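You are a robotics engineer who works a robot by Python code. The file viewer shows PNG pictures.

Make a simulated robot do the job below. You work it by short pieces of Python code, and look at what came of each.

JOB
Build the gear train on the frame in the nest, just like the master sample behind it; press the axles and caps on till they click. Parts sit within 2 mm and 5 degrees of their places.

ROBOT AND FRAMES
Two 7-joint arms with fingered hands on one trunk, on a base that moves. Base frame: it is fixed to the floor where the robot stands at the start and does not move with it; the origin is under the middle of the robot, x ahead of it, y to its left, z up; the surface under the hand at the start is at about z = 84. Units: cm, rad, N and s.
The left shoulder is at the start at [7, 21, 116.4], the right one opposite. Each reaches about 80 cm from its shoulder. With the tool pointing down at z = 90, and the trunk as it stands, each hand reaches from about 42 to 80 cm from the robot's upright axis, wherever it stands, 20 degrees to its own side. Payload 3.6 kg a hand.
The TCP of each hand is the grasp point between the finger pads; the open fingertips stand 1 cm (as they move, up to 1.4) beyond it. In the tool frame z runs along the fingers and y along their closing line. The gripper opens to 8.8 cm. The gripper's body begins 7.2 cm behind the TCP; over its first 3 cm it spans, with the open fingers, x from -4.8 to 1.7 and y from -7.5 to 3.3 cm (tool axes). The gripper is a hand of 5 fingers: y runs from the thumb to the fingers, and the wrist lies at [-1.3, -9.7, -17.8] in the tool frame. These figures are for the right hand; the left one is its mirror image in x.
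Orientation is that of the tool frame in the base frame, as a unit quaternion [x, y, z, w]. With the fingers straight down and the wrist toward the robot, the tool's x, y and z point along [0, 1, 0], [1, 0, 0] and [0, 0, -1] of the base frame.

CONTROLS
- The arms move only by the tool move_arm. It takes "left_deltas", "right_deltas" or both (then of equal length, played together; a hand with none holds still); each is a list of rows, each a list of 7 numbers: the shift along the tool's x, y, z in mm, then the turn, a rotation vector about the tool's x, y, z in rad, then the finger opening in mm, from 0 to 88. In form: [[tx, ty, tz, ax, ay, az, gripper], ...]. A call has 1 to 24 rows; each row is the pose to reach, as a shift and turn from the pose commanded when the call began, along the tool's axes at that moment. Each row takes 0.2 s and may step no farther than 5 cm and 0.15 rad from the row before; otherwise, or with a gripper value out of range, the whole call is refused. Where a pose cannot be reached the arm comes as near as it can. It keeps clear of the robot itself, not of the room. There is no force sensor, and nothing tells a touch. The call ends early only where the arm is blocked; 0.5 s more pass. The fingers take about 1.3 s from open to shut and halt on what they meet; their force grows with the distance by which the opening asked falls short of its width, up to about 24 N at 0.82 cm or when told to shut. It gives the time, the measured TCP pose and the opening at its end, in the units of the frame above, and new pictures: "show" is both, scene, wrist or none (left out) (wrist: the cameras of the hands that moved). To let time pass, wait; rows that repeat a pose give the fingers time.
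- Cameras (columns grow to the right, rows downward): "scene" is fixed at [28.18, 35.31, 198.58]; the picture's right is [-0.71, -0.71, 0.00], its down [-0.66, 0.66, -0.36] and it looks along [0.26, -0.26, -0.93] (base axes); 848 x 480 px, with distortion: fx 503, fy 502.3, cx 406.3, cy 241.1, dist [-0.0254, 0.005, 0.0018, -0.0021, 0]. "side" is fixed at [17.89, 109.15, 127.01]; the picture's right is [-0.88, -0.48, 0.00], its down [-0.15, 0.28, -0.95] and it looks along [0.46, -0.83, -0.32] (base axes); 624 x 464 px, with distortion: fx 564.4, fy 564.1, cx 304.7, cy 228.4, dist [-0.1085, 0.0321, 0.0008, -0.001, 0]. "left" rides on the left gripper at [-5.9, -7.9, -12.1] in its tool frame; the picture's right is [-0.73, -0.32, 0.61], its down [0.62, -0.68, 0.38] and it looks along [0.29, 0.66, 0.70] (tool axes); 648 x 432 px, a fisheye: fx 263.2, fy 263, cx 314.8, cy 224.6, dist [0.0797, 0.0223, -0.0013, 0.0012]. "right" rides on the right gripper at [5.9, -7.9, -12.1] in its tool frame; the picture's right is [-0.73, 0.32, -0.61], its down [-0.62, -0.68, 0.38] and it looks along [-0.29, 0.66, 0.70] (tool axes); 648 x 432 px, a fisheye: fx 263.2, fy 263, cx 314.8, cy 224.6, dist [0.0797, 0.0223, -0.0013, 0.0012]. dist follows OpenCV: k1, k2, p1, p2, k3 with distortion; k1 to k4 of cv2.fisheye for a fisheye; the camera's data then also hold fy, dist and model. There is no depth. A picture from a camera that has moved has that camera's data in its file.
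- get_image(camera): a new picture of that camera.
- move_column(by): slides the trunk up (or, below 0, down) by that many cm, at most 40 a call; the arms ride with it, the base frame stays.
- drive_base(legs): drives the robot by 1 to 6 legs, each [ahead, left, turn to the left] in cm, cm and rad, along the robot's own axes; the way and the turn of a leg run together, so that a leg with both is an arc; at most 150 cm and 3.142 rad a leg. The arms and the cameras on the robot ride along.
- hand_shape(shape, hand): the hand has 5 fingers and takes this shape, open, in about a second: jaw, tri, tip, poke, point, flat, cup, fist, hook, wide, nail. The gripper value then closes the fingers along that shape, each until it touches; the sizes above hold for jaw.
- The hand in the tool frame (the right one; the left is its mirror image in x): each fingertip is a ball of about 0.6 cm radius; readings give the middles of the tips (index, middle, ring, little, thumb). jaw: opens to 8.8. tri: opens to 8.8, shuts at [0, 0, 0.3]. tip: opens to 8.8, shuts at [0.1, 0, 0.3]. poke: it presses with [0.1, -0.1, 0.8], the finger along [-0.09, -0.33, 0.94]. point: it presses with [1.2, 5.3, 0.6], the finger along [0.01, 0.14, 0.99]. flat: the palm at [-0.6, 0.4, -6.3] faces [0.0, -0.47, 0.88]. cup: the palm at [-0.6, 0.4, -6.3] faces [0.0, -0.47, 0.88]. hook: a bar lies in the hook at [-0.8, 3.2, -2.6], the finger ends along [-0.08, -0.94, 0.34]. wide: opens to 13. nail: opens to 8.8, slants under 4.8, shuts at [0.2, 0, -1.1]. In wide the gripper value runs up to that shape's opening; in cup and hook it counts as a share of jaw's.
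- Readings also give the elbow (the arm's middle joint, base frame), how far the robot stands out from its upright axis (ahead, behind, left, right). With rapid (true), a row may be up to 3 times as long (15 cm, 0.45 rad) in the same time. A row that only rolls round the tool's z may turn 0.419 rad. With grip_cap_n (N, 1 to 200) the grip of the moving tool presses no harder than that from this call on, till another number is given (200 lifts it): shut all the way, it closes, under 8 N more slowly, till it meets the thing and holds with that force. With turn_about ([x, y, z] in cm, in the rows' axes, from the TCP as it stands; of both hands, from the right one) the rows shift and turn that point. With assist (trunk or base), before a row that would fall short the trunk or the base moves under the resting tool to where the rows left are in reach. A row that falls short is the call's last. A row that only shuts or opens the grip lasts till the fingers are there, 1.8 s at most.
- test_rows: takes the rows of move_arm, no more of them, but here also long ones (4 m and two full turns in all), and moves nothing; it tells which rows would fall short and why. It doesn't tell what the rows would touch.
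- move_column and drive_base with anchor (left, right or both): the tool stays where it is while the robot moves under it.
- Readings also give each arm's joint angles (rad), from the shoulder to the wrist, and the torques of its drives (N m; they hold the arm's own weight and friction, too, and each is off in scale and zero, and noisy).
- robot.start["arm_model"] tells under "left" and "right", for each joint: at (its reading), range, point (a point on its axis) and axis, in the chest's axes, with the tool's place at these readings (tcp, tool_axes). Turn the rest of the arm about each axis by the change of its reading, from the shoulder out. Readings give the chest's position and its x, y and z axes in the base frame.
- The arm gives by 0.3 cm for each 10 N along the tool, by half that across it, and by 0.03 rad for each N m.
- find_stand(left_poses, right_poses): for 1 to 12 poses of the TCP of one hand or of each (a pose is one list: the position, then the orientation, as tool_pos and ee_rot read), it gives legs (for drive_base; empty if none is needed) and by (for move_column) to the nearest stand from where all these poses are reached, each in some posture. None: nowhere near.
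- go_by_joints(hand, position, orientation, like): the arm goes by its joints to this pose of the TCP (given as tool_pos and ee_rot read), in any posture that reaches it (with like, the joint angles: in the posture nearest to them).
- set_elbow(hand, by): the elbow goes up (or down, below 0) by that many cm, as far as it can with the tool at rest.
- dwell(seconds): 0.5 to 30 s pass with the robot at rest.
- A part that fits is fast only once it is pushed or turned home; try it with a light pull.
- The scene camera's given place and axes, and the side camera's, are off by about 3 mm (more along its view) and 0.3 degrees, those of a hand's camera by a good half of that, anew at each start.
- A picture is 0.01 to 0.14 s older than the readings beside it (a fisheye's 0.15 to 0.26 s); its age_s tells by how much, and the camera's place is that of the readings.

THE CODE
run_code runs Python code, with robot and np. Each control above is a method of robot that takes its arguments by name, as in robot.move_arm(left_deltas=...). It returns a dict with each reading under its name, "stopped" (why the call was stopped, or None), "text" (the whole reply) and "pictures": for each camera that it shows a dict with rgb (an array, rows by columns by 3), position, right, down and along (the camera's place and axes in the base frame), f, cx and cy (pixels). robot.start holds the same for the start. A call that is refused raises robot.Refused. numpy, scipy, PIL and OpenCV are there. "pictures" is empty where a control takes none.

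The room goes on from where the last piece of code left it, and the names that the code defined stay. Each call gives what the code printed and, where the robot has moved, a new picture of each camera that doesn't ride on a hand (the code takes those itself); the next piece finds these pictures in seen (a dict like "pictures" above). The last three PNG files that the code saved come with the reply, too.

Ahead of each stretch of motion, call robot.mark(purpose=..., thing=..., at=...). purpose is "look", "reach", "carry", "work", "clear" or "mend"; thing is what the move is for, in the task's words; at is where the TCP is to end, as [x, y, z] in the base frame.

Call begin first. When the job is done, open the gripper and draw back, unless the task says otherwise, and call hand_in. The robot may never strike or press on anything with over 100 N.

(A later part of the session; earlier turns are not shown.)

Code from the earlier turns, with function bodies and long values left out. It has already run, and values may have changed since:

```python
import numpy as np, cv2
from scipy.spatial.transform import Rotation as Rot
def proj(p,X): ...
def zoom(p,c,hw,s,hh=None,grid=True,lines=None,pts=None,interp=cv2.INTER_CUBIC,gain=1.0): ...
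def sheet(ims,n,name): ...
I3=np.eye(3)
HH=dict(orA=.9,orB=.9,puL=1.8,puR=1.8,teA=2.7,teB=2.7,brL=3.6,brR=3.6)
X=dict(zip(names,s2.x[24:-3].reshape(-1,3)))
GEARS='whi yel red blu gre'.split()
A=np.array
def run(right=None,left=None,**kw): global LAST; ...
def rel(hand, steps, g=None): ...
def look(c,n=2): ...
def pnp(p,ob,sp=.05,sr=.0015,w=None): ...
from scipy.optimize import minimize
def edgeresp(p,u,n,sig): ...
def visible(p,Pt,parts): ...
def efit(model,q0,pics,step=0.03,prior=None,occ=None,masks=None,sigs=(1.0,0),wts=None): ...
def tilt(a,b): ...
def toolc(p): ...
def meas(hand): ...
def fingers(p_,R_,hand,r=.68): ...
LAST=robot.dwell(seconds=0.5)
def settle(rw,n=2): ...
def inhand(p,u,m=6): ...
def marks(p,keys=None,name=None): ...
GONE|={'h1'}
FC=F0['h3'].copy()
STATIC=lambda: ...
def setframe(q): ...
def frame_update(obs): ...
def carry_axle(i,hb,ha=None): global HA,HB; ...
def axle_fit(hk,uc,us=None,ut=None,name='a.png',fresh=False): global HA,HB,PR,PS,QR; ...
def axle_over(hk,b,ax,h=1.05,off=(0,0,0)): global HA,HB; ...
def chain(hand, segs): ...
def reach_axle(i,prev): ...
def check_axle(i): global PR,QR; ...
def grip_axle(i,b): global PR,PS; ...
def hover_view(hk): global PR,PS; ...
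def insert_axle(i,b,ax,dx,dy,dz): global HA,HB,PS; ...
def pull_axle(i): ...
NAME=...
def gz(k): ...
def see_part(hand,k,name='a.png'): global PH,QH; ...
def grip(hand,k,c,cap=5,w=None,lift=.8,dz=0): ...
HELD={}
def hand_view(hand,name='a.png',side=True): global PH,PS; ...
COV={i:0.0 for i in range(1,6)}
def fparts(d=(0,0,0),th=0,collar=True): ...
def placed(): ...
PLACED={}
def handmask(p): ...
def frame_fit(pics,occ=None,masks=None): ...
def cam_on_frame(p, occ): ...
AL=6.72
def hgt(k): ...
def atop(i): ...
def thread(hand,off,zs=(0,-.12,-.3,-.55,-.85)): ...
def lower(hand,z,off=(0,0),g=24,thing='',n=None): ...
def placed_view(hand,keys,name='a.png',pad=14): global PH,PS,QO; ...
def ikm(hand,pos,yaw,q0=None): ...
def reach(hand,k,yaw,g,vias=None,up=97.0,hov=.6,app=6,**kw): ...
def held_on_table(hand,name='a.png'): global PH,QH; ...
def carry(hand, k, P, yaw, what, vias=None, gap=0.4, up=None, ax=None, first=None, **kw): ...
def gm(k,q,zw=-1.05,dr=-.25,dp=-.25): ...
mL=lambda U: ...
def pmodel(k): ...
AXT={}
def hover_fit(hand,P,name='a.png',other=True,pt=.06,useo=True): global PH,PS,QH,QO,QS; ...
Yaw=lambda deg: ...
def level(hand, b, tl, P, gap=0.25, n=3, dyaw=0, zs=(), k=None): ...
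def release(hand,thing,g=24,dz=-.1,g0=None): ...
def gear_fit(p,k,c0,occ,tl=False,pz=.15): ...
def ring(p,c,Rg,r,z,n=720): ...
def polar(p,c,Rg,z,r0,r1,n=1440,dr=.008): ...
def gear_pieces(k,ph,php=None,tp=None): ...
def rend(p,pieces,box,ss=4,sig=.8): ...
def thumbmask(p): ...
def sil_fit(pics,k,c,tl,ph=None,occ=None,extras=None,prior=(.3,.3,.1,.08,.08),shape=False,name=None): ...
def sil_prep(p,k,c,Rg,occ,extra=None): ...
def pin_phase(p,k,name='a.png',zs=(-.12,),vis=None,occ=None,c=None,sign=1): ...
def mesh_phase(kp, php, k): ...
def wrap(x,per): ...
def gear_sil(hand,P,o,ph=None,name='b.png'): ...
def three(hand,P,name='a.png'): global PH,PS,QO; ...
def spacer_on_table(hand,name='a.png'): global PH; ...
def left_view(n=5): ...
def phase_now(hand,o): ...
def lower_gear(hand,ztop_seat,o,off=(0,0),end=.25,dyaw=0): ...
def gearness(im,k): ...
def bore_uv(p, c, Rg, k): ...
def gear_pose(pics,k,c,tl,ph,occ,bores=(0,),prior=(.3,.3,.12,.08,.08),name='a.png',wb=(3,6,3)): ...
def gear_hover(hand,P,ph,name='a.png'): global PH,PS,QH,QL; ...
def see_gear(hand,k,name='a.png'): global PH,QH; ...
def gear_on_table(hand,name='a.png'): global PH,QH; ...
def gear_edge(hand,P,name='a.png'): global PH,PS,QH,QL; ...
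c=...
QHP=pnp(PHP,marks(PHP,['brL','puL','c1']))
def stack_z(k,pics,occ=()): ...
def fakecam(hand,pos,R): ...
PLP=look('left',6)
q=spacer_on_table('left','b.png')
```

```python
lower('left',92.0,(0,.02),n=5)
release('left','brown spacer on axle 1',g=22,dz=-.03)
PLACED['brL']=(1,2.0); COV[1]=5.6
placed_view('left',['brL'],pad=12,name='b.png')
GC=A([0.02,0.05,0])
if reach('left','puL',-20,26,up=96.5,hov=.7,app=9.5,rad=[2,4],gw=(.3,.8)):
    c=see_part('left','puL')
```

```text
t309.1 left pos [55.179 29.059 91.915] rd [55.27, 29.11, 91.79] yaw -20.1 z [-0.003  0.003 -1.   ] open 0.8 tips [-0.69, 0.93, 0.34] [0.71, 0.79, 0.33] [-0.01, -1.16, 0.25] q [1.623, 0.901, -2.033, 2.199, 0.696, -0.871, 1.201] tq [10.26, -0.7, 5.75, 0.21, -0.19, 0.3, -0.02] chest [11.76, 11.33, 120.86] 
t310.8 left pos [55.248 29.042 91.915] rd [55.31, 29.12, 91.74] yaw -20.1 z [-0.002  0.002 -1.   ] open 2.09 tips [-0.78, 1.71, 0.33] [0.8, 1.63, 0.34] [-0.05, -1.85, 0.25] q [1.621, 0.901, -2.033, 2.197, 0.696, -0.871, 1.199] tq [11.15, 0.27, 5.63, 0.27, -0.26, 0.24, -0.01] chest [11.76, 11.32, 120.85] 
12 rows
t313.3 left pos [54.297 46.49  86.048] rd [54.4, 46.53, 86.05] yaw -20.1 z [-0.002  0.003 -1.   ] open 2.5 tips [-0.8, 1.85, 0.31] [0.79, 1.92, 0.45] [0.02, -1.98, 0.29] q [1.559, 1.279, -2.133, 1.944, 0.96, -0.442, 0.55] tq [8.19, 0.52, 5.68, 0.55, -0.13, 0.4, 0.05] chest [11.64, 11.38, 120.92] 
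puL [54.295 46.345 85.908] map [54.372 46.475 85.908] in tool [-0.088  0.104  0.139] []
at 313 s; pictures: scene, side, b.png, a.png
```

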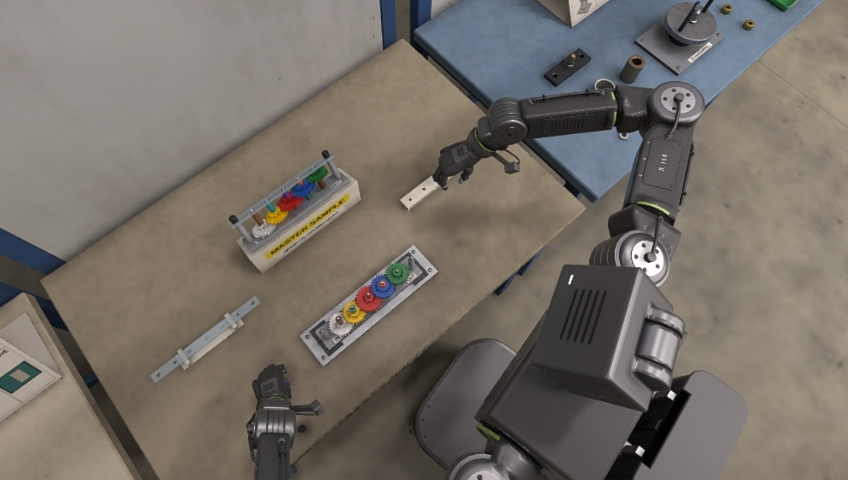

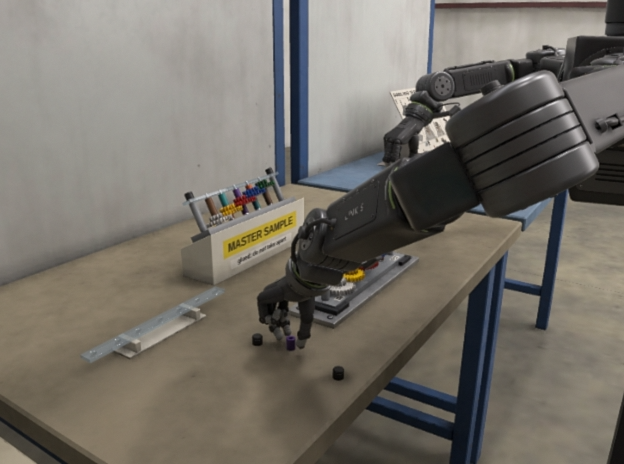

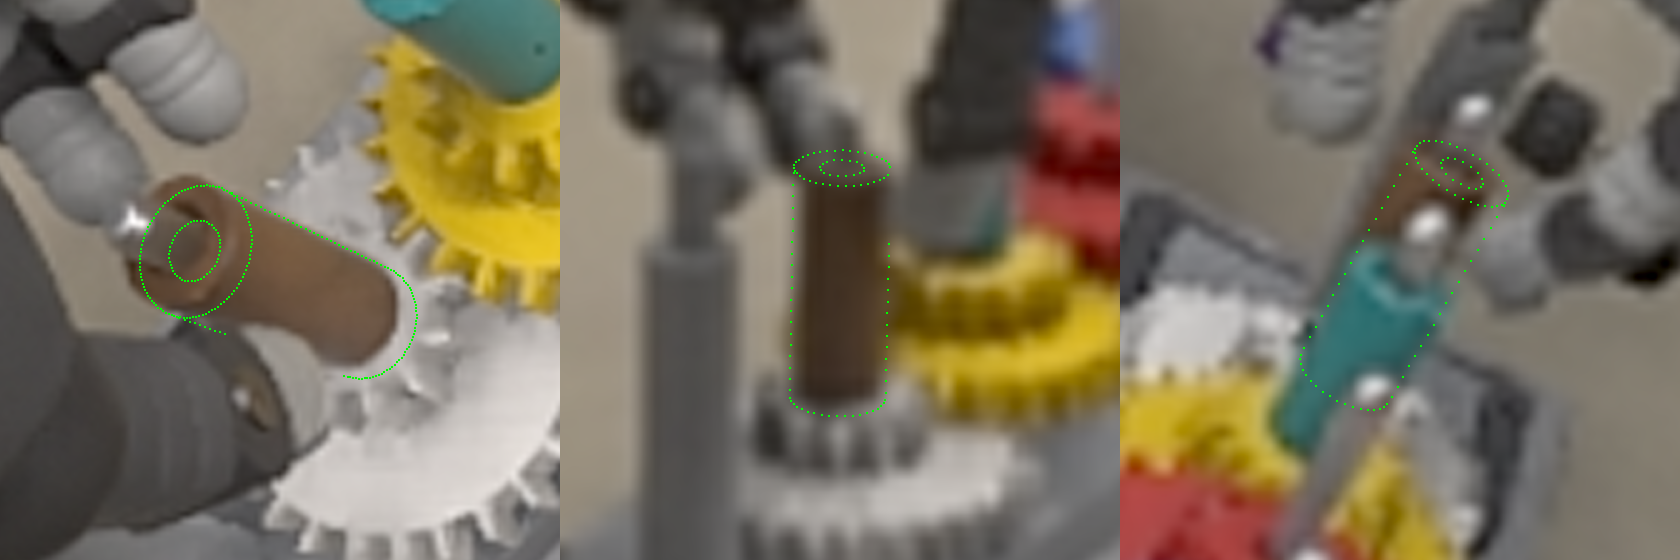

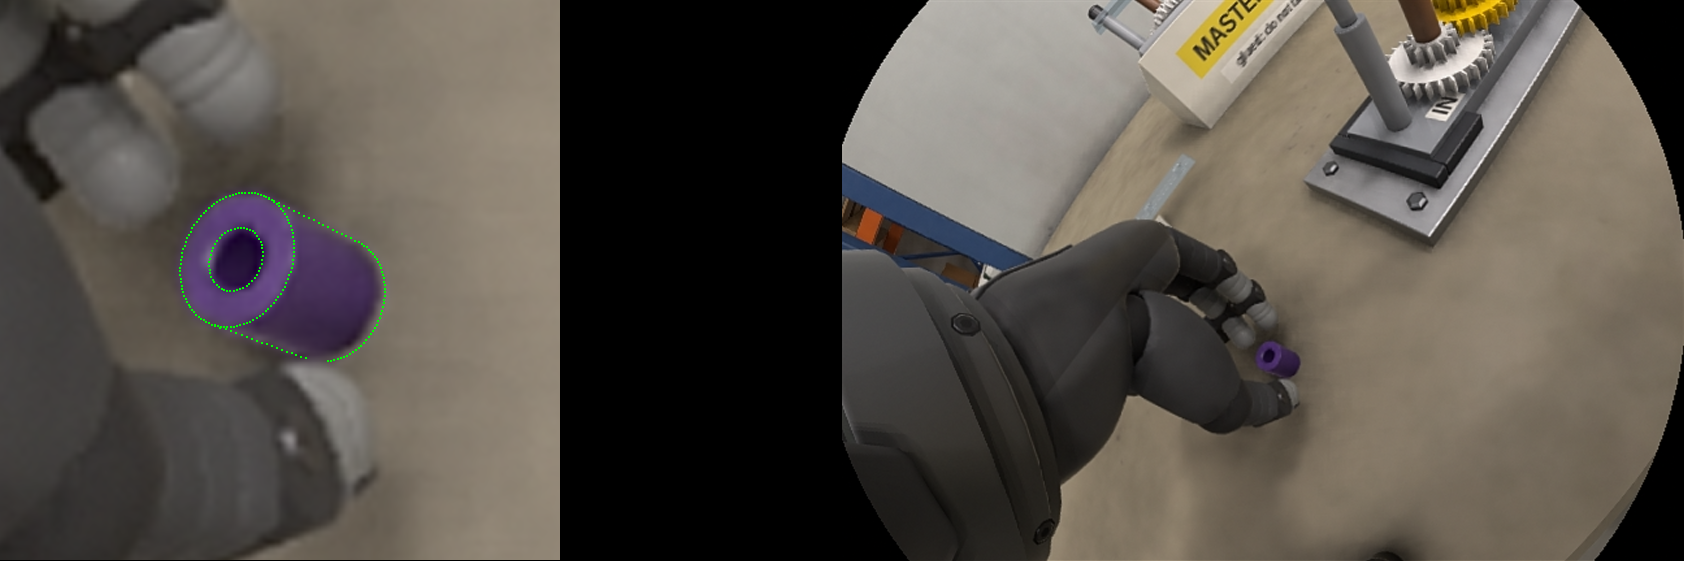

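```python
def uppers(d=(0,0,0),th=0):
    T=lambda P:P+A(d,float)+np.cross([0,0,th],P-FC)
    return [(T(X[f'h{PLACED[k][0]}']+[0,0,5.66]),I3,[(.69,-HH[k],0,0,'ts')]) for k in('brL','teA','puL','orB') if k in PLACED]
def fparts2(d=(0,0,0),th=0):
    T=lambda P:P+A(d,float)+np.cross([0,0,th],P-FC); out=uppers(d,th)
    for i in range(1,6): out.append((T(X[f'h{i}']),I3,[(.3,COV[i]+.15,AL-.3,0,'s')]))
    for k in('pin','pout'): out.append((T(X[k]),I3,[(.7,-5.89,0,0,'tsb'),(.42,0,1.15,0,'s')]))
    return out
def gocc(): return [pp for kk,pp in zip(PLACED,placed()) if kk in GEARS]
def cam_on_frame(p,occ):
    q=efit(lambda q:fparts2(q),[0,0,0],[p],step=.04,prior=[.15,.15,.06],occ=occ+gocc(),masks=[handmask(p)],sigs=(1.2,.6,0))
    o=dict(p); o['position']=p['position']-q; print(' cam on frame',p['cam'],-q); return o
def frame_fit(pics,occ=None,masks=None):
    return efit(lambda q:fparts2((q[0],q[1],0),q[2]),[0,0,0],pics,step=[.04,.04,.003],prior=[.12,.12,.006],occ=(occ or [])+gocc(),masks=masks or [handmask(p) for p in pics],sigs=(.8,0))
grip('left','puL',c,cap=3,w=19)
q=spacer_on_table('left','b.png')
if np.abs(q[3:]).max()<.12 and carry('left','puL',atop(3),-25,'purple spacer onto axle 3',gap=.42,up=96.6,rad=[3.5,1.6]):
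    o=hover_fit('left',atop(3),useo=False)
```

```text
t315.5 left pos [54.445 46.477 85.45 ] rd [54.51, 46.51, 85.35] yaw -20.0 z [-0.003  0.003 -1.   ] open 0.83 tips [-0.68, 0.99, 0.4] [0.74, 1.1, 0.35] [-0.03, -1.05, 0.2] q [1.536, 1.267, -2.128, 1.929, 0.935, -0.428, 0.572] tq [8.74, 0.24, 5.34, 0.41, -0.05, 0.41, -0.02] chest [11.64, 11.38, 120.92] 
held at ('puL', array([-0.174, -0.097, -0.458]))
held ('puL', array([-0.172, -0.002, -0.391])) [ 0.091 -0.03  -0.     0.004  0.069]
15 rows
t318.6 left pos [54.374 20.842 94.85 ] rd [54.41, 20.83, 94.84] yaw -24.6 z [ 0.005  0.003 -1.   ] open 0.83 tips [-0.74, 0.89, 0.33] [0.82, 1.01, 0.42] [-0.03, -1.05, 0.2] q [1.599, 0.688, -1.901, 2.218, 0.752, -1.028, 1.26] tq [11.05, 0.35, 5.72, 0.44, -0.39, 0.27, 0.01] chest [11.67, 11.29, 120.98] 
 cam on frame left [ 0.095 -0.036  0.088]
 cam on frame right [ 0.193 -0.062  0.041]
hand q [-0.083  0.013  0.    -0.001  0.036] bottom-rod top [-0.331 -0.098  0.504] top in tool [-0.194 -0.083 -0.392]
hand+side q [-0.073 -0.072  0.016  0.145  0.041] bottom-rod top [-0.33   0.079  0.538] top in tool [-0.267 -0.038 -0.407]
at 319 s; pictures: scene, side, b.png, a.png
```

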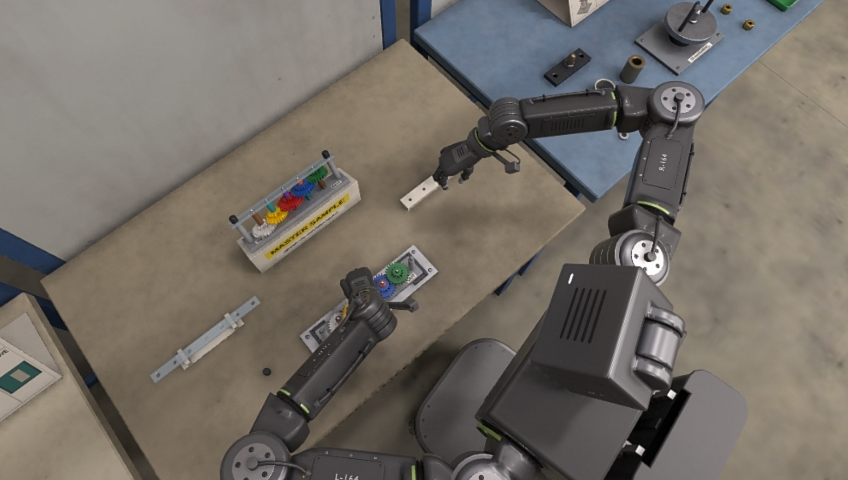

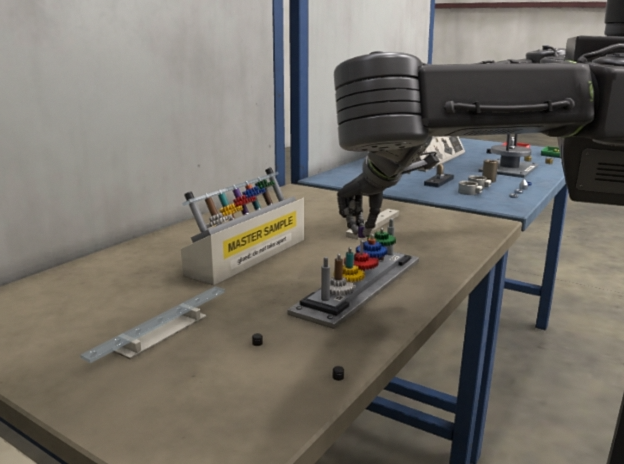

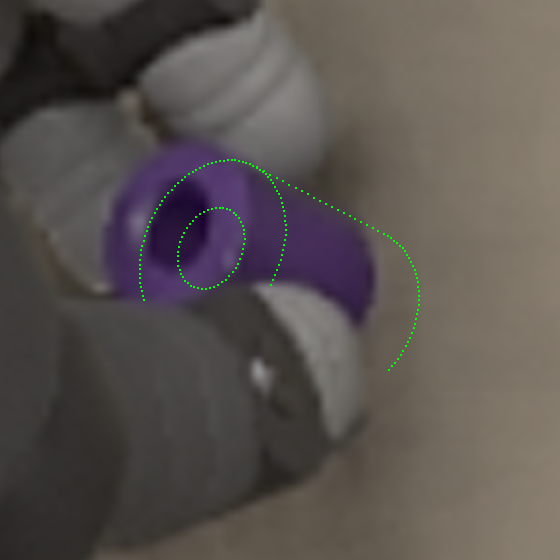

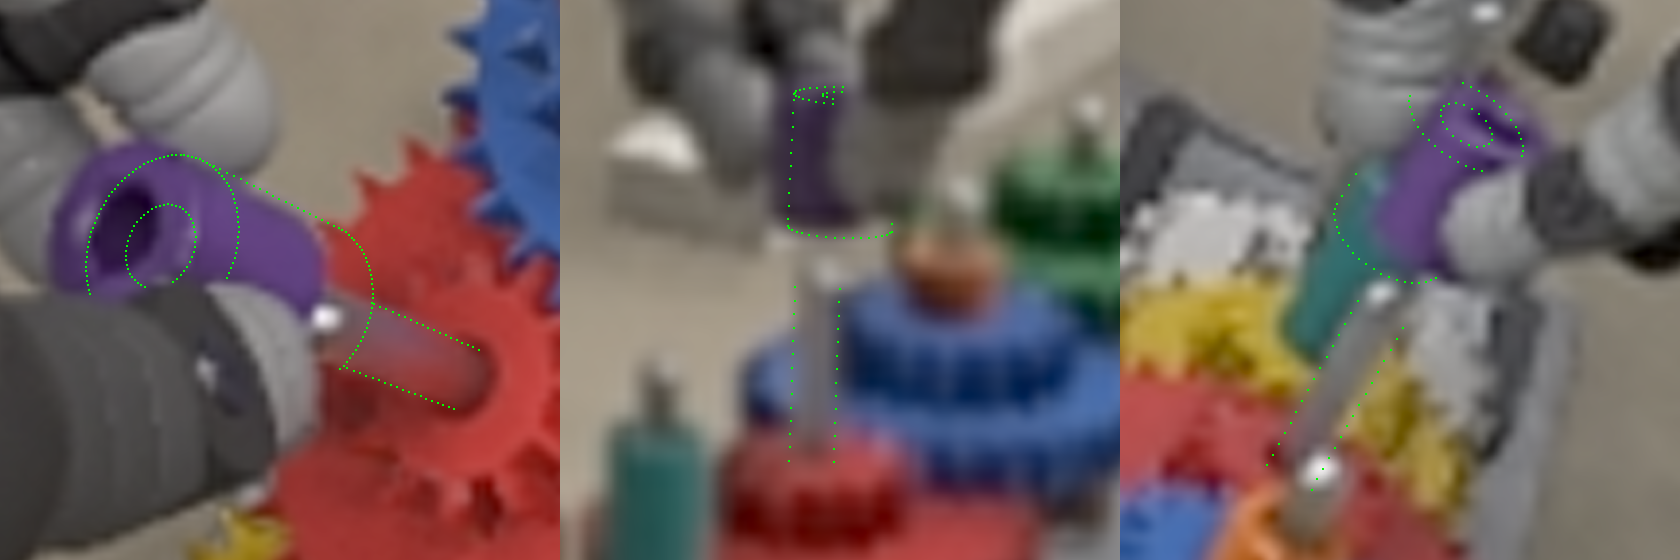

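```python
HELD['left']=('puL',A([-0.02,.2,-.55])); AXT['left']=A([0,0,-1.])
o=hover_fit('left',atop(3),useo=False)
```

```text
cam on frame left [ 0.095 -0.036  0.088]
 cam on frame right [ 0.194 -0.062  0.042]
hand q [-0.005  0.017 -0.073  0.036 -0.018] bottom-rod top [0.088 0.025 0.591] top in tool [-0.007  0.188 -0.477]
hand+side q [-0.025  0.013 -0.049  0.038 -0.015] bottom-rod top [0.063 0.024 0.616] top in tool [-0.019  0.172 -0.501]
at 319 s; pictures: a.png
```

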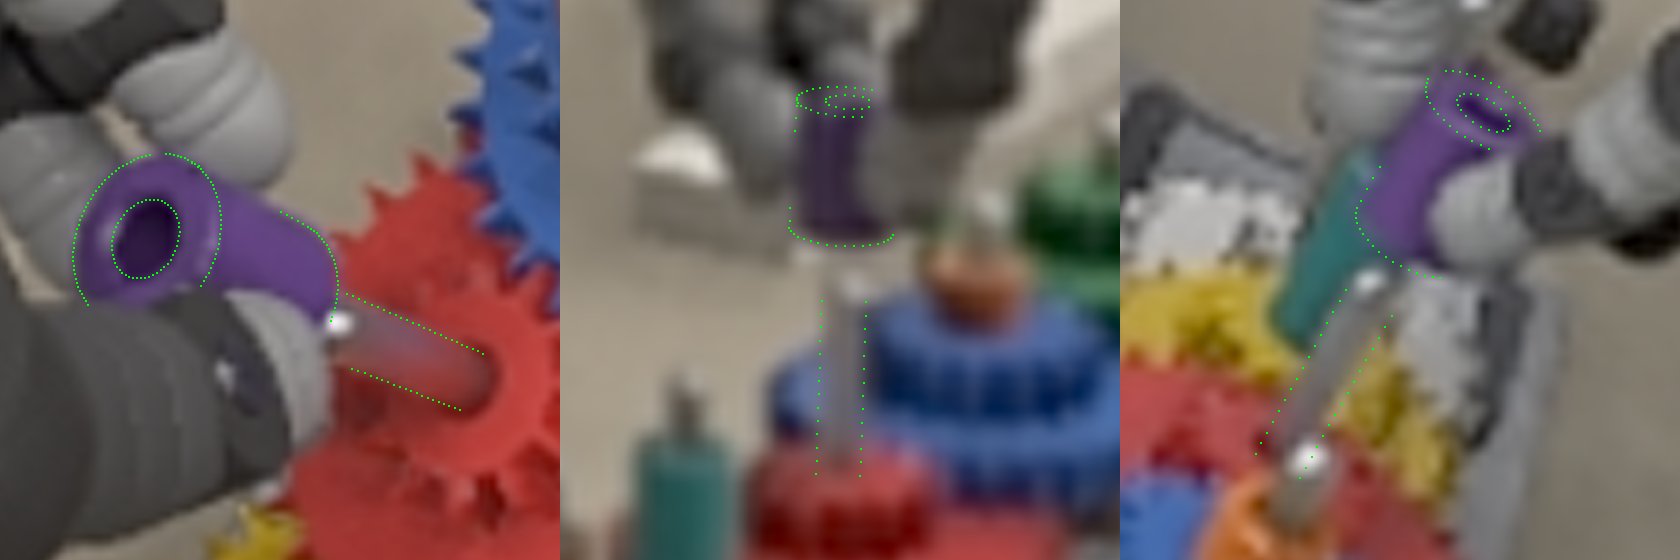

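```python
HELD['left']=('puL',A([-.013,.18,-.49])); AXT['left']=meas('left')[1].T@tilt(.037,-.016)[:,2]
run(left=settle(rel('left',[[-.05,-.03,-.22],[-.085,-.05,-.4]]),2))
o=hover_fit('left',atop(3),useo=False,name='b.png')
off=(o['hand'][1]+o['hand+side'][1])/2-atop(3); print(off)
if np.hypot(*off[:2])<.16 and off[2]>.05:
    thread('left',off[:2]*.9+[.01,.01],zs=(-.05,-.2,-.42,-.8))
    o=hover_fit('left',atop(3),useo=False)
```

```text
t319.7 left pos [54.44  20.74  94.523] rd [54.48, 20.68, 94.53] yaw -24.6 z [ 0.004  0.003 -1.   ] open 0.83 tips [-0.74, 0.89, 0.33] [0.82, 1.01, 0.42] [-0.03, -1.05, 0.2] q [1.588, 0.686, -1.902, 2.215, 0.74, -1.026, 1.264] tq [11.55, 0.1, 5.65, 0.39, -0.33, 0.19, 0.01] chest [11.67, 11.28, 120.98] 
 cam on frame left [ 0.007 -0.033  0.024]
 cam on frame right [ 0.203 -0.04   0.018]
hand q [ 0.032  0.002 -0.04   0.021 -0.003] bottom-rod top [ 0.06  -0.067  0.16 ] top in tool [ 0.002  0.208 -0.45 ]
hand+side q [-0.004 -0.     0.002  0.018  0.   ] bottom-rod top [ 0.018 -0.075  0.202] top in tool [-0.015  0.176 -0.492]
[ 0.039 -0.071  0.181]
t320.9 left pos [54.394 20.856 93.729] rd [54.48, 20.89, 93.63] yaw -24.6 z [ 0.005  0.004 -1.   ] open 0.83 tips [-0.74, 0.89, 0.33] [0.82, 1.01, 0.42] [-0.03, -1.05, 0.2] q [1.569, 0.688, -1.909, 2.211, 0.714, -1.023, 1.269] tq [11.09, -0.15, 5.47, 0.54, -0.33, 0.2, 0.06] chest [11.69, 11.28, 120.98] 
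 cam on frame left [-0.     0.003  0.138]
 cam on frame right [ 0.166 -0.043  0.042]
hand q [ 0.015 -0.022 -0.032  0.058 -0.011] bottom-rod top [-0.027  0.063 -0.438] top in tool [-0.027  0.202 -0.458]
hand+side q [ 0.024 -0.02  -0.043  0.056 -0.009] bottom-rod top [-0.021  0.062 -0.45 ] top in tool [-0.021  0.21  -0.447]
at 321 s; pictures: scene, side, b.png, a.png
```

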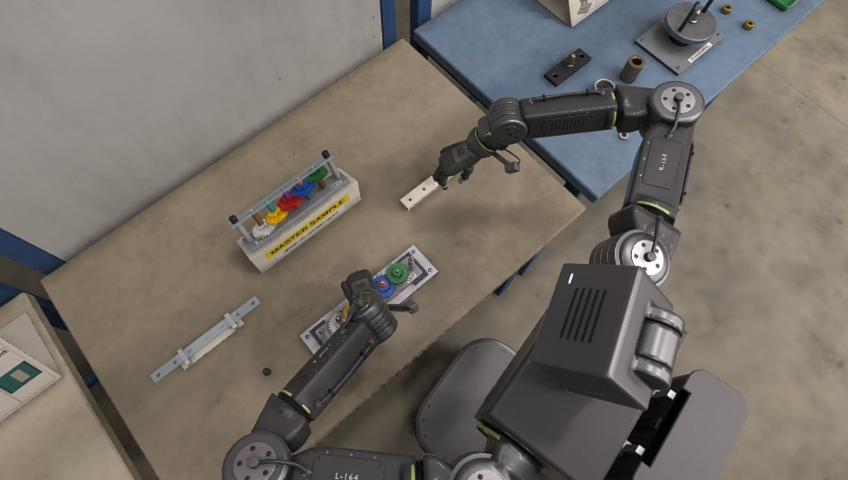

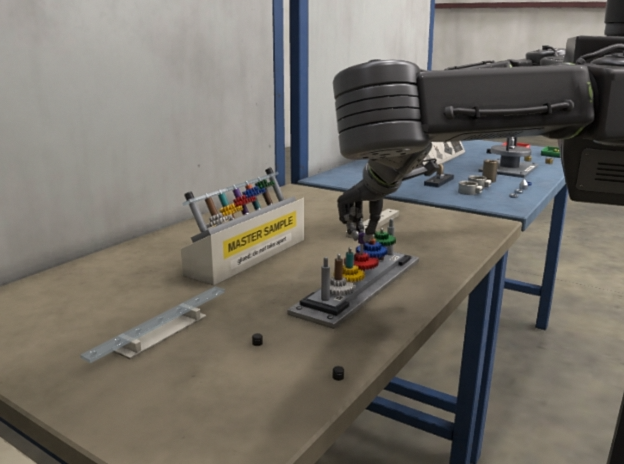

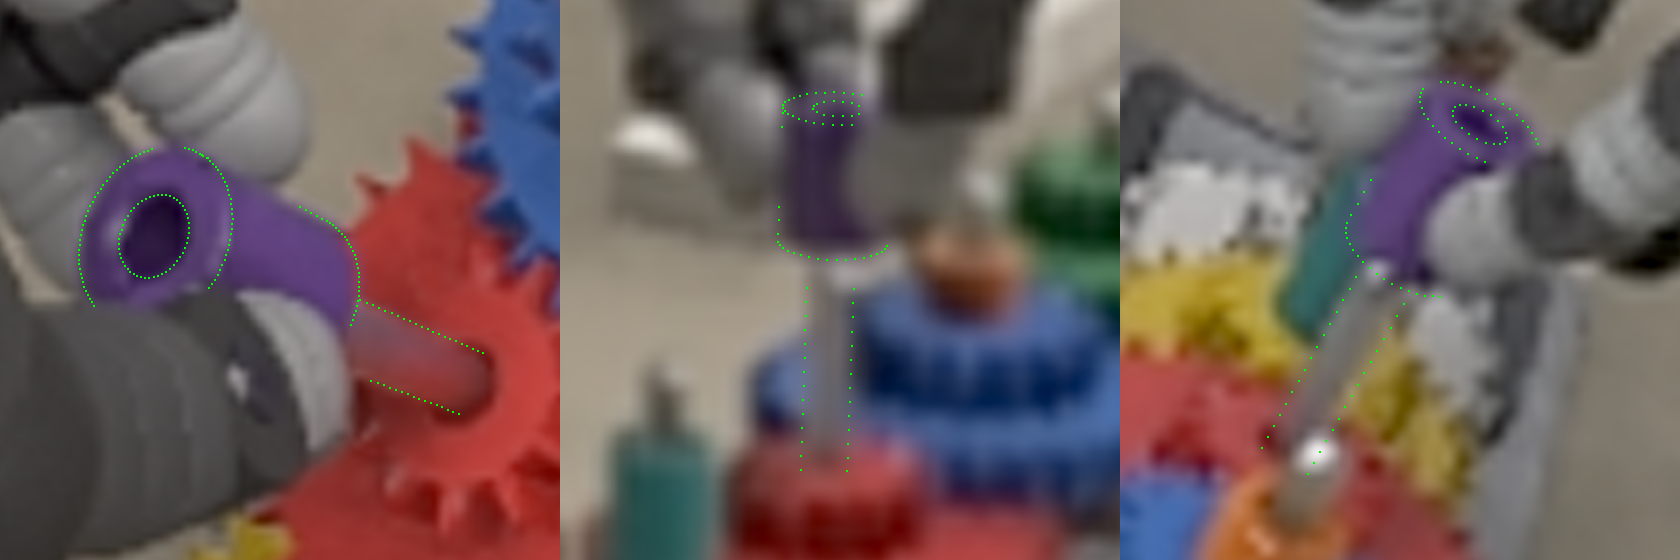

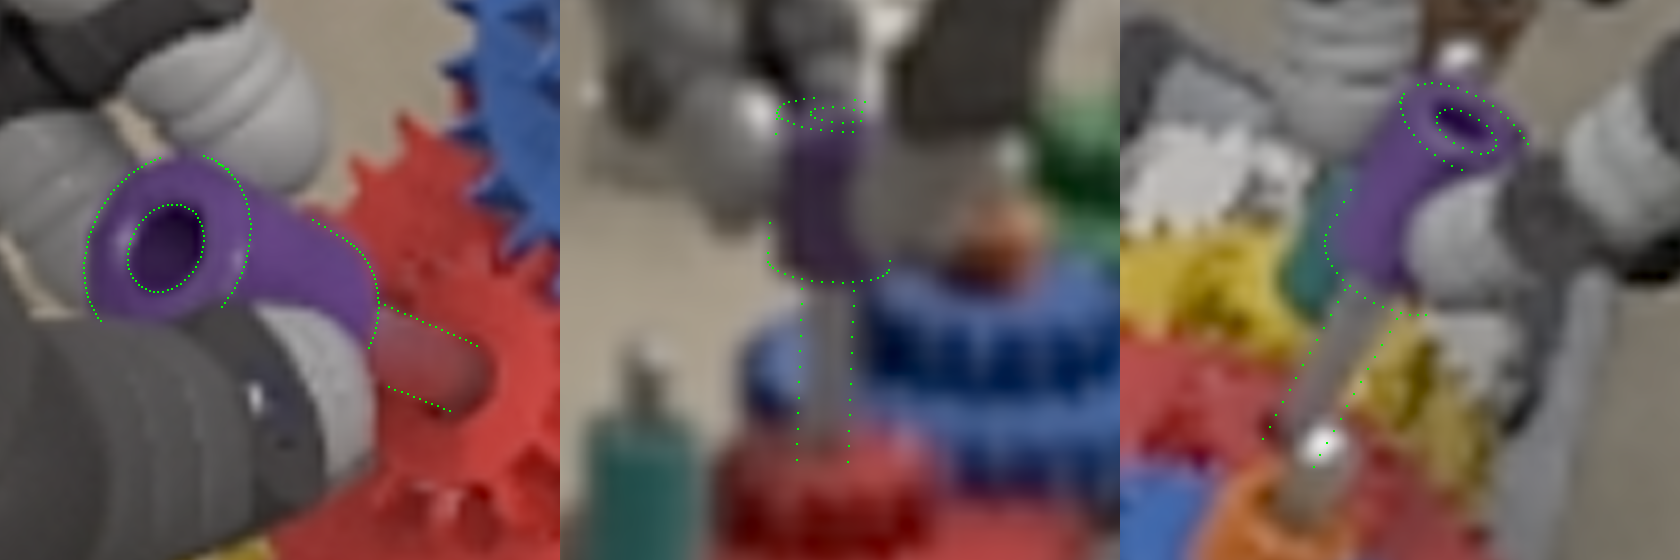

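```python
lower('left',92.25,(0,.0),n=3)
release('left','purple spacer on axle 3',g=22,dz=-.03)
PLACED['puL']=(3,3.8); COV[3]=5.6
placed_view('left',['puL'],pad=12,name='b.png')
PS=look('side',8); PC=look('scene',8)
sheet([zoom(PLP,(385,130),90,5,90,gain=1.1),zoom(PC,(205,340),60,7.5,60,gain=1.1)],2,'a.png')
```

```text
t321.9 left pos [54.329 20.932 92.03 ] rd [54.38, 20.9, 92.0] yaw -24.6 z [ 0.006  0.005 -1.   ] open 0.83 tips [-0.74, 0.89, 0.33] [0.74, 1.04, 0.28] [-0.03, -1.05, 0.2] q [1.539, 0.677, -1.939, 2.192, 0.658, -1.002, 1.293] tq [11.33, -0.54, 5.24, 1.23, -0.14, 0.3, 0.03] chest [11.7, 11.28, 120.93] 
t323.6 left pos [54.428 20.862 91.949] rd [54.33, 20.76, 92.01] yaw -24.6 z [ 0.006  0.005 -1.   ] open 2.18 tips [-0.83, 1.7, 0.31] [0.73, 1.7, 0.35] [0.02, -1.76, 0.23] q [1.539, 0.672, -1.937, 2.187, 0.66, -1.004, 1.293] tq [11.47, -0.1, 5.63, 0.64, -0.34, 0.19, 0.02] chest [11.67, 11.28, 120.93]
at 324 s; pictures: scene, side, b.png, a.png
```

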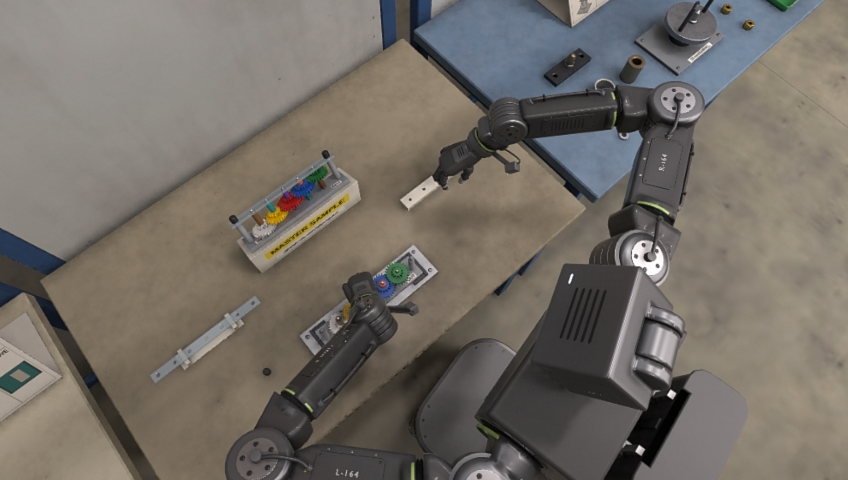

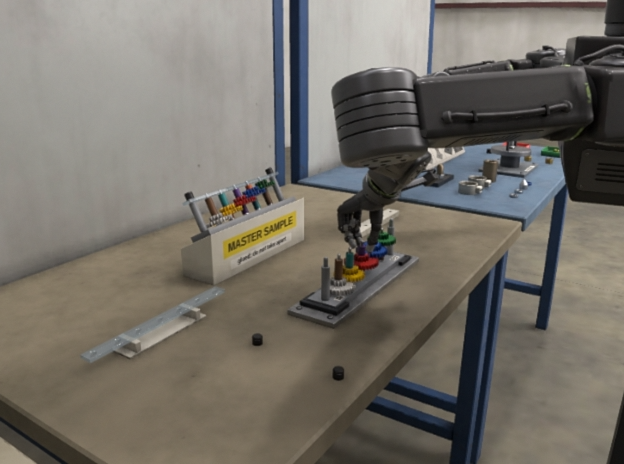

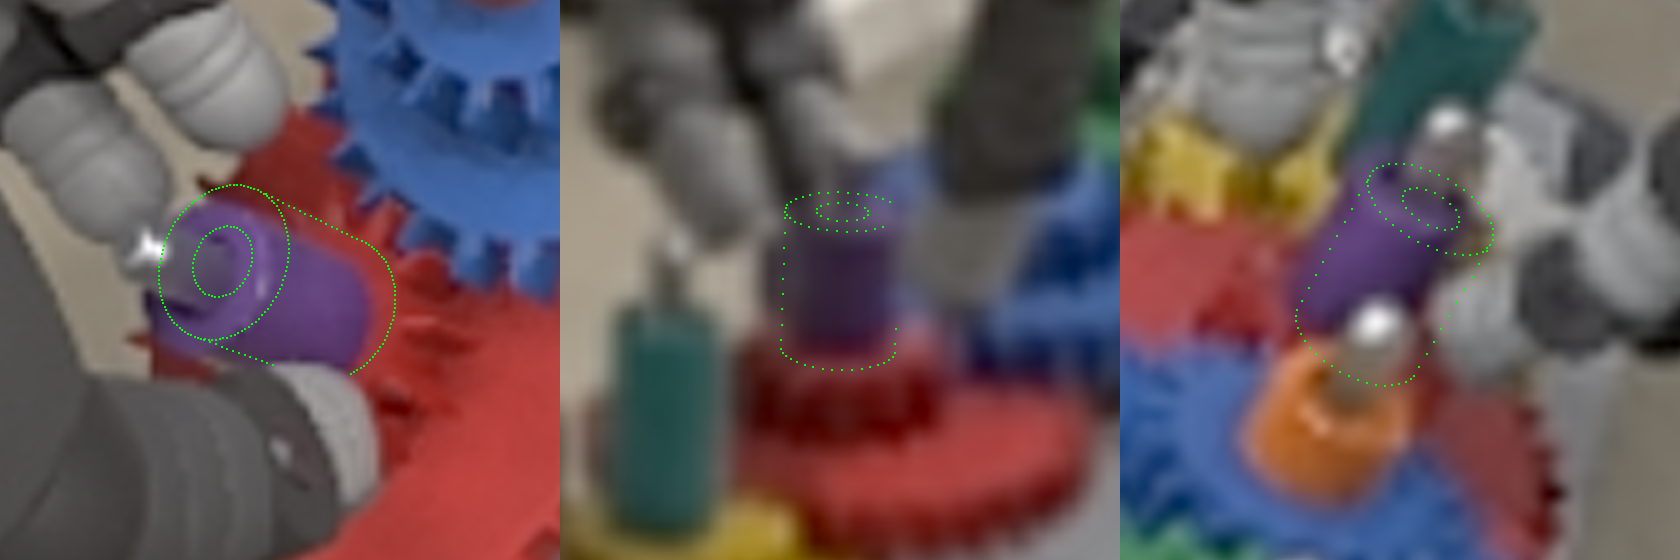

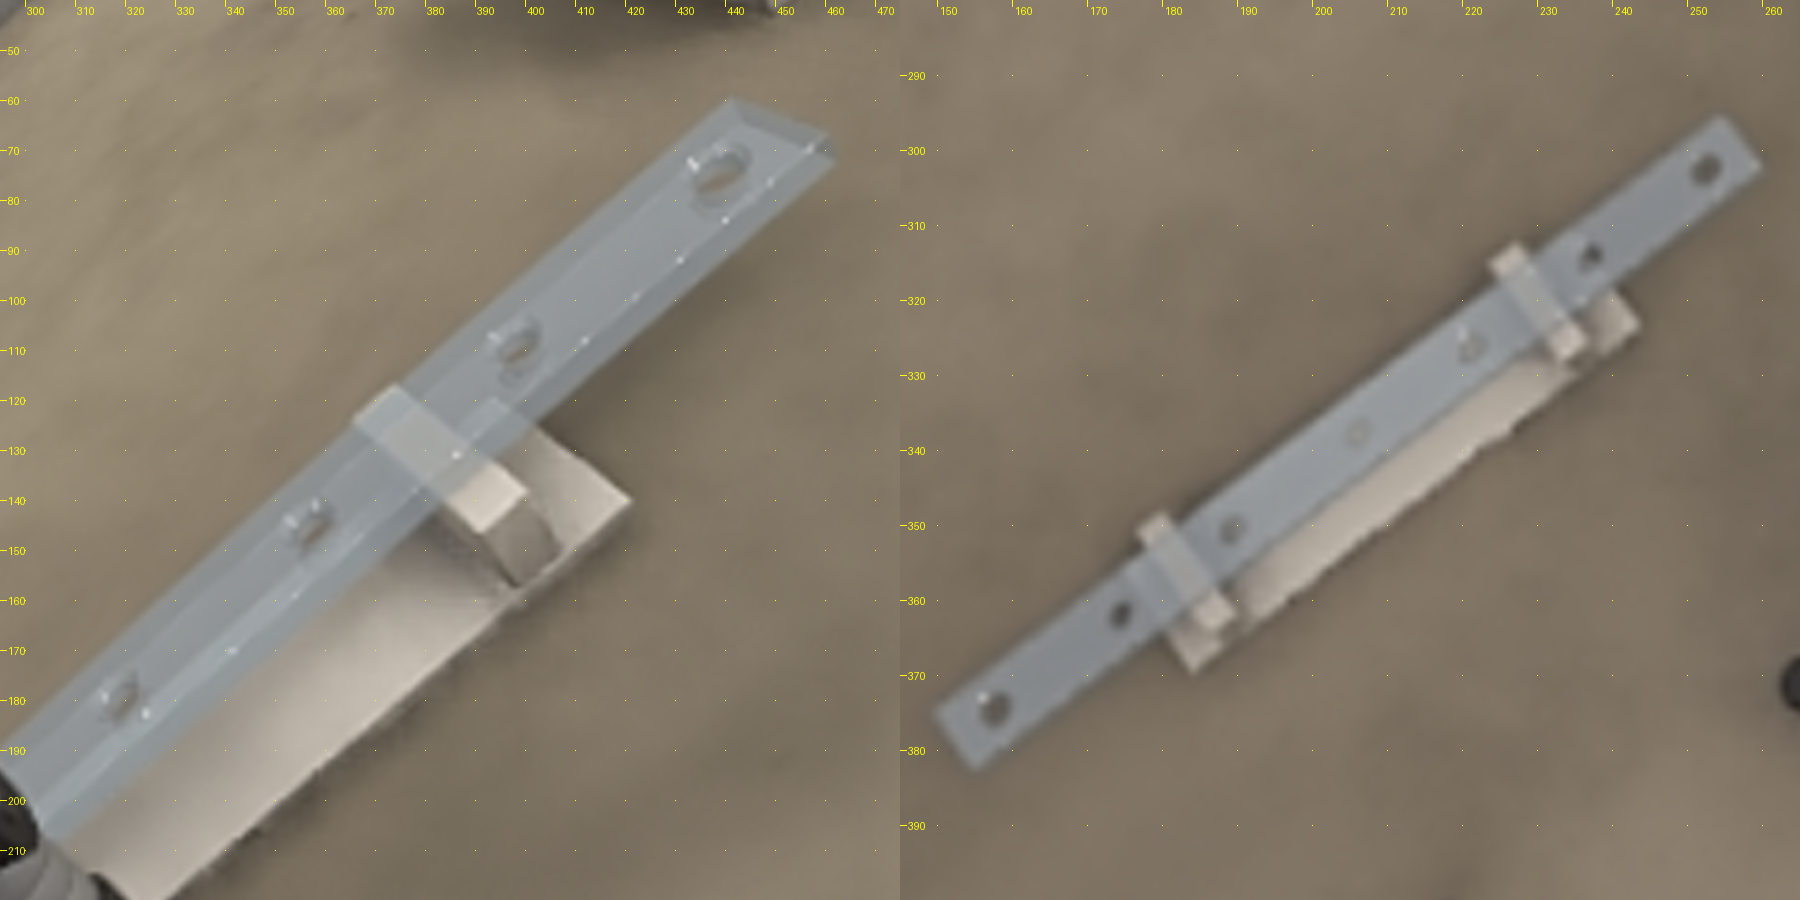

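```python
src=r'''
PD=dict(L=27.5,W=2.1,T=.45)
SH=[12.4,8.2,4.4,0,-4.0,-8.2,-12.4]; RHOLE=[.5,.42,.42,.42,.42,.42,.5]
def Rplate(yaw,pitch=0,roll=0):
    # plate axes: x across, y along (to IN), z up; yaw in rad
    return Rot.from_rotvec([0,0,yaw]).as_matrix()@Rot.from_rotvec([pitch,0,0]).as_matrix()@Rot.from_rotvec([0,roll,0]).as_matrix()
def plate_pts(p,c,Rp,pd=None,holes=True,n=70):
    pd=pd or PD; L,W,T=pd['L']/2,pd['W']/2,pd['T']; o=(p['position']-c)@Rp; Pt=[];Tg=[]
    s=np.linspace(-L+.15,L-.15,n); t=np.linspace(-W+.15,W-.15,10); one=np.ones
    sx=1 if p.get('_sx',o[0])>0 else -1; sy=1 if p.get('_sy',o[1])>0 else -1
    # outline: top rim on the far sides, bottom rim on the near sides
    for x,z in((-sx*W,0),(sx*W,-T if abs(p.get('_sx',o[0]))>W else 0)): Pt.append(np.c_[x*one(n),s,z*one(n)]); Tg.append(np.tile([0,1.,0],(n,1)))
    for y,z in((-sy*L,0),(sy*L,-T if abs(p.get('_sy',o[1]))>L else 0)): Pt.append(np.c_[t,y*one(10),z*one(10)]); Tg.append(np.tile([1.,0,0],(10,1)))
    return c+np.vstack(Pt)@Rp.T,np.vstack(Tg)@Rp.T
def plate_lines(p,c,Rp,pd=None):
    pd=pd or PD; L,W,T=pd['L']/2,pd['W']/2,pd['T']; out=[]; s=np.linspace(-L,L,30); a=np.linspace(0,2*np.pi,25)
    for z in(0,-T): out.append(proj(p,c+np.vstack([np.c_[-W+0*s,s,z+0*s],np.c_[W+0*s,s[::-1],z+0*s],[[-W,-L,z]]])@Rp.T))
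    for h,r in zip(SH,RHOLE): out.append(proj(p,c+np.c_[r*np.cos(a),h+r*np.sin(a),0*a]@Rp.T))
    return out
def plate_fit(model,q0,pics,step,prior,masks=None,occ=None,sigs=(1.2,.6,0),wts=None):
    q0=A(q0,float); q=q0.copy(); step=A(step,float); pr=A(prior,float); P2=[]
    for p in pics:
        c,Rp,pd=model(q0); o=(p['position']-c)@Rp; d=dict(p); d['_sx']=o[0]; d['_sy']=o[1]; P2.append(d)
    for sig in sigs:
        OK=[]
        for i,p in enumerate(P2):
            Pt,_=plate_pts(p,*model(q)); ok=visible(p,Pt,occ or [(A([0,0,0.]),I3,[(.1,0,.1,0)])])
            if masks and masks[i] is not None: ok&=masks[i](proj(p,Pt))
            OK.append(ok)
        def f(x):
            qq=q+x*step; s=0; m=model(qq)
            for i,(p,ok) in enumerate(zip(P2,OK)):
                if not ok.any(): continue
                Pt,Tg=plate_pts(p,*m); Pt=Pt[ok]; u=proj(p,Pt); t=proj(p,Pt+.01*Tg[ok])-u; t/=np.linalg.norm(t,axis=1,keepdims=True)+1e-12
                s+=(wts[i] if wts else 1)*np.sqrt(edgeresp(p,u,np.c_[t[:,1],-t[:,0]],sig)+2).sum()
            return -s+2*(((qq-q0)/pr)**2).sum()
        n=len(q); r=minimize(f,np.zeros(n),method='Nelder-Mead',options=dict(initial_simplex=np.vstack([np.zeros(n),np.eye(n)])*(1.5 if sig else .6),xatol=.03,fatol=.02,maxfev=200*n,adaptive=n>3))
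        q=q+r.x*step
    return q
def pzoom(p,c,Rp,s,size=400,w=2.2,pd=None,gain=1.2,extra=None,lines=True):
    P=c+Rp@A([0,s,-.2]); hw=max(8,int(w*p['f']/np.linalg.norm(P-p['position'])))
    return zoom(p,proj(p,P),hw,size/2/hw,grid=False,lines=(plate_lines(p,c,Rp,pd) if lines else [])+(extra or []),gain=gain)
'''
open('lib10.py','w').write(src); exec(src)
QLP=pnp(PLP,marks(PLP,['c1']) or {'c1':proj(PLP,X['c1'])})
pics=[PC,PS,QLP,QHP]
mk=[None,None,handmask(QLP),lambda U:handmask(QHP)(U)&(U[:,1]<188)]
mod=lambda q:(q[:3],Rplate(q[3]),dict(L=q[4],W=q[5],T=q[6]))
q=plate_fit(mod,[74.23,52.4,86.65,-.082,27.5,2.1,.45],pics,[.05,.05,.05,.003,.06,.04,.04],[.4,.4,.3,.03,.4,.3,.2],masks=mk); print(q)
c_,Rp_,pd_=mod(q)
sheet([pzoom(p,c_,Rp_,s,400,pd=pd_) for s in (-12.4,0,12.4) for p in pics],4,'a.png')
```

```text
pnp left [0. 0. 0. 0. 0. 0.] rms 0.00 1
[74.158 52.331 86.764 -0.079 27.561  2.131  0.588]
at 324 s; pictures: a.png
```

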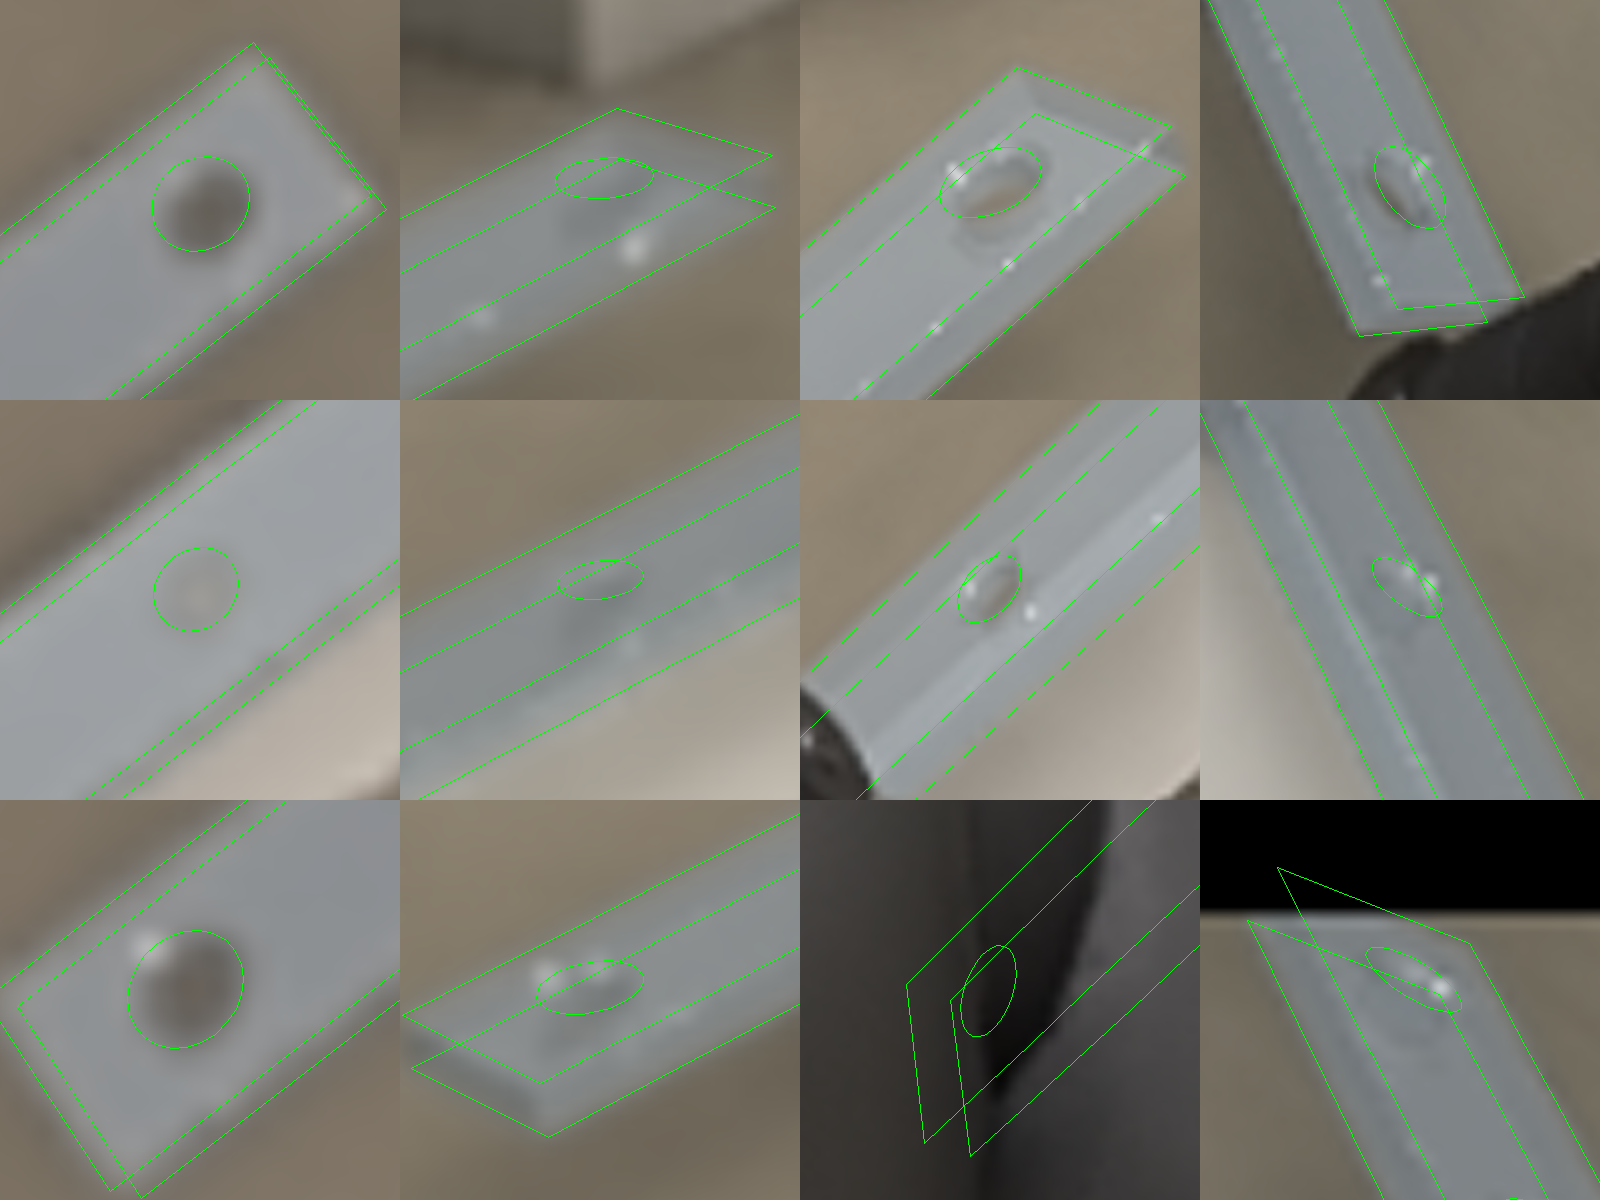

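```python
PD=dict(L=27.58,W=2.12,T=.6); PLC=q[:3].copy(); PLY=q[3]
X['plate']=PLC.copy(); NAME['plate']='clear top plate'; GONE.add('plate')
_gz=gz
def gz(k): return PLC[2] if k=='plate' else _gz(k)
dr=X['pin']-X['pout']; ROWY=-np.arctan2(dr[0],dr[1]); print(np.degrees(ROWY),np.linalg.norm(dr), X['pin'],X['pout'],(X['pin']+X['pout'])/2,X['h3'])
chest=A(LAST['chest position'])
print([ 'e%.1f m%.2f j%d'%(lambda r:(r[1],r[2],r[3]+1))(ikm('left',[54.6,20.8,z],-4.8)) for z in (92.5,95,97)])
GC=A([0.0,0.05,0])
if reach('left','plate',np.degrees(PLY),34,up=96.3,hov=.9,app=7,rad=[2,5],gw=(.25,.8)):
    PH=look('left',4); PS=look('side',4); PC=look('scene',4); p_,R_=toolc(PH); occ=fingers(p_,R_,'left')
    q=plate_fit(lambda q:(q[:3],Rplate(q[3]),PD),np.r_[PLC,PLY],[PH],[.04,.04,.03,.003],[.2,.2,.04,.01],masks=[handmask(PH)],occ=occ); print(q,'in tool',R_.T@(q[:3]-p_))
    sheet([pzoom(PH,q[:3],Rplate(q[3]),s,500,w=2.6) for s in (-12.4,-4,0)]+[zoom(PH,(324,216),250,1,216,grid=False)],2,'a.png')
```

```text
-4.637373304266782 24.85525207729865 [55.563 33.204 92.203] [53.554  8.43  92.203] [54.558 20.817 92.203] [54.554 20.767 86.313]
['e0.0 m0.30 j6', 'e0.0 m0.30 j4', 'e0.0 m0.28 j4']
16 rows
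t327.8 left pos [74.128 52.261 87.538] rd [74.13, 52.23, 87.63] yaw -4.7 z [ 0.001 -0.006 -1.   ] open 3.33 tips [-0.79, 2.25, 0.33] [0.72, 2.3, 0.39] [-0.04, -2.3, 0.19] q [1.41, 0.761, -1.854, 1.009, 1.639, -0.527, 0.075] tq [15.1, 1.48, 4.87, -0.84, -0.01, 0.46, 0.04] chest [11.72, 11.31, 121.07] 
[74.309 52.246 86.705 -0.082] in tool [-0.017  0.184  0.772]
at 328 s; pictures: scene, side, a.png
```

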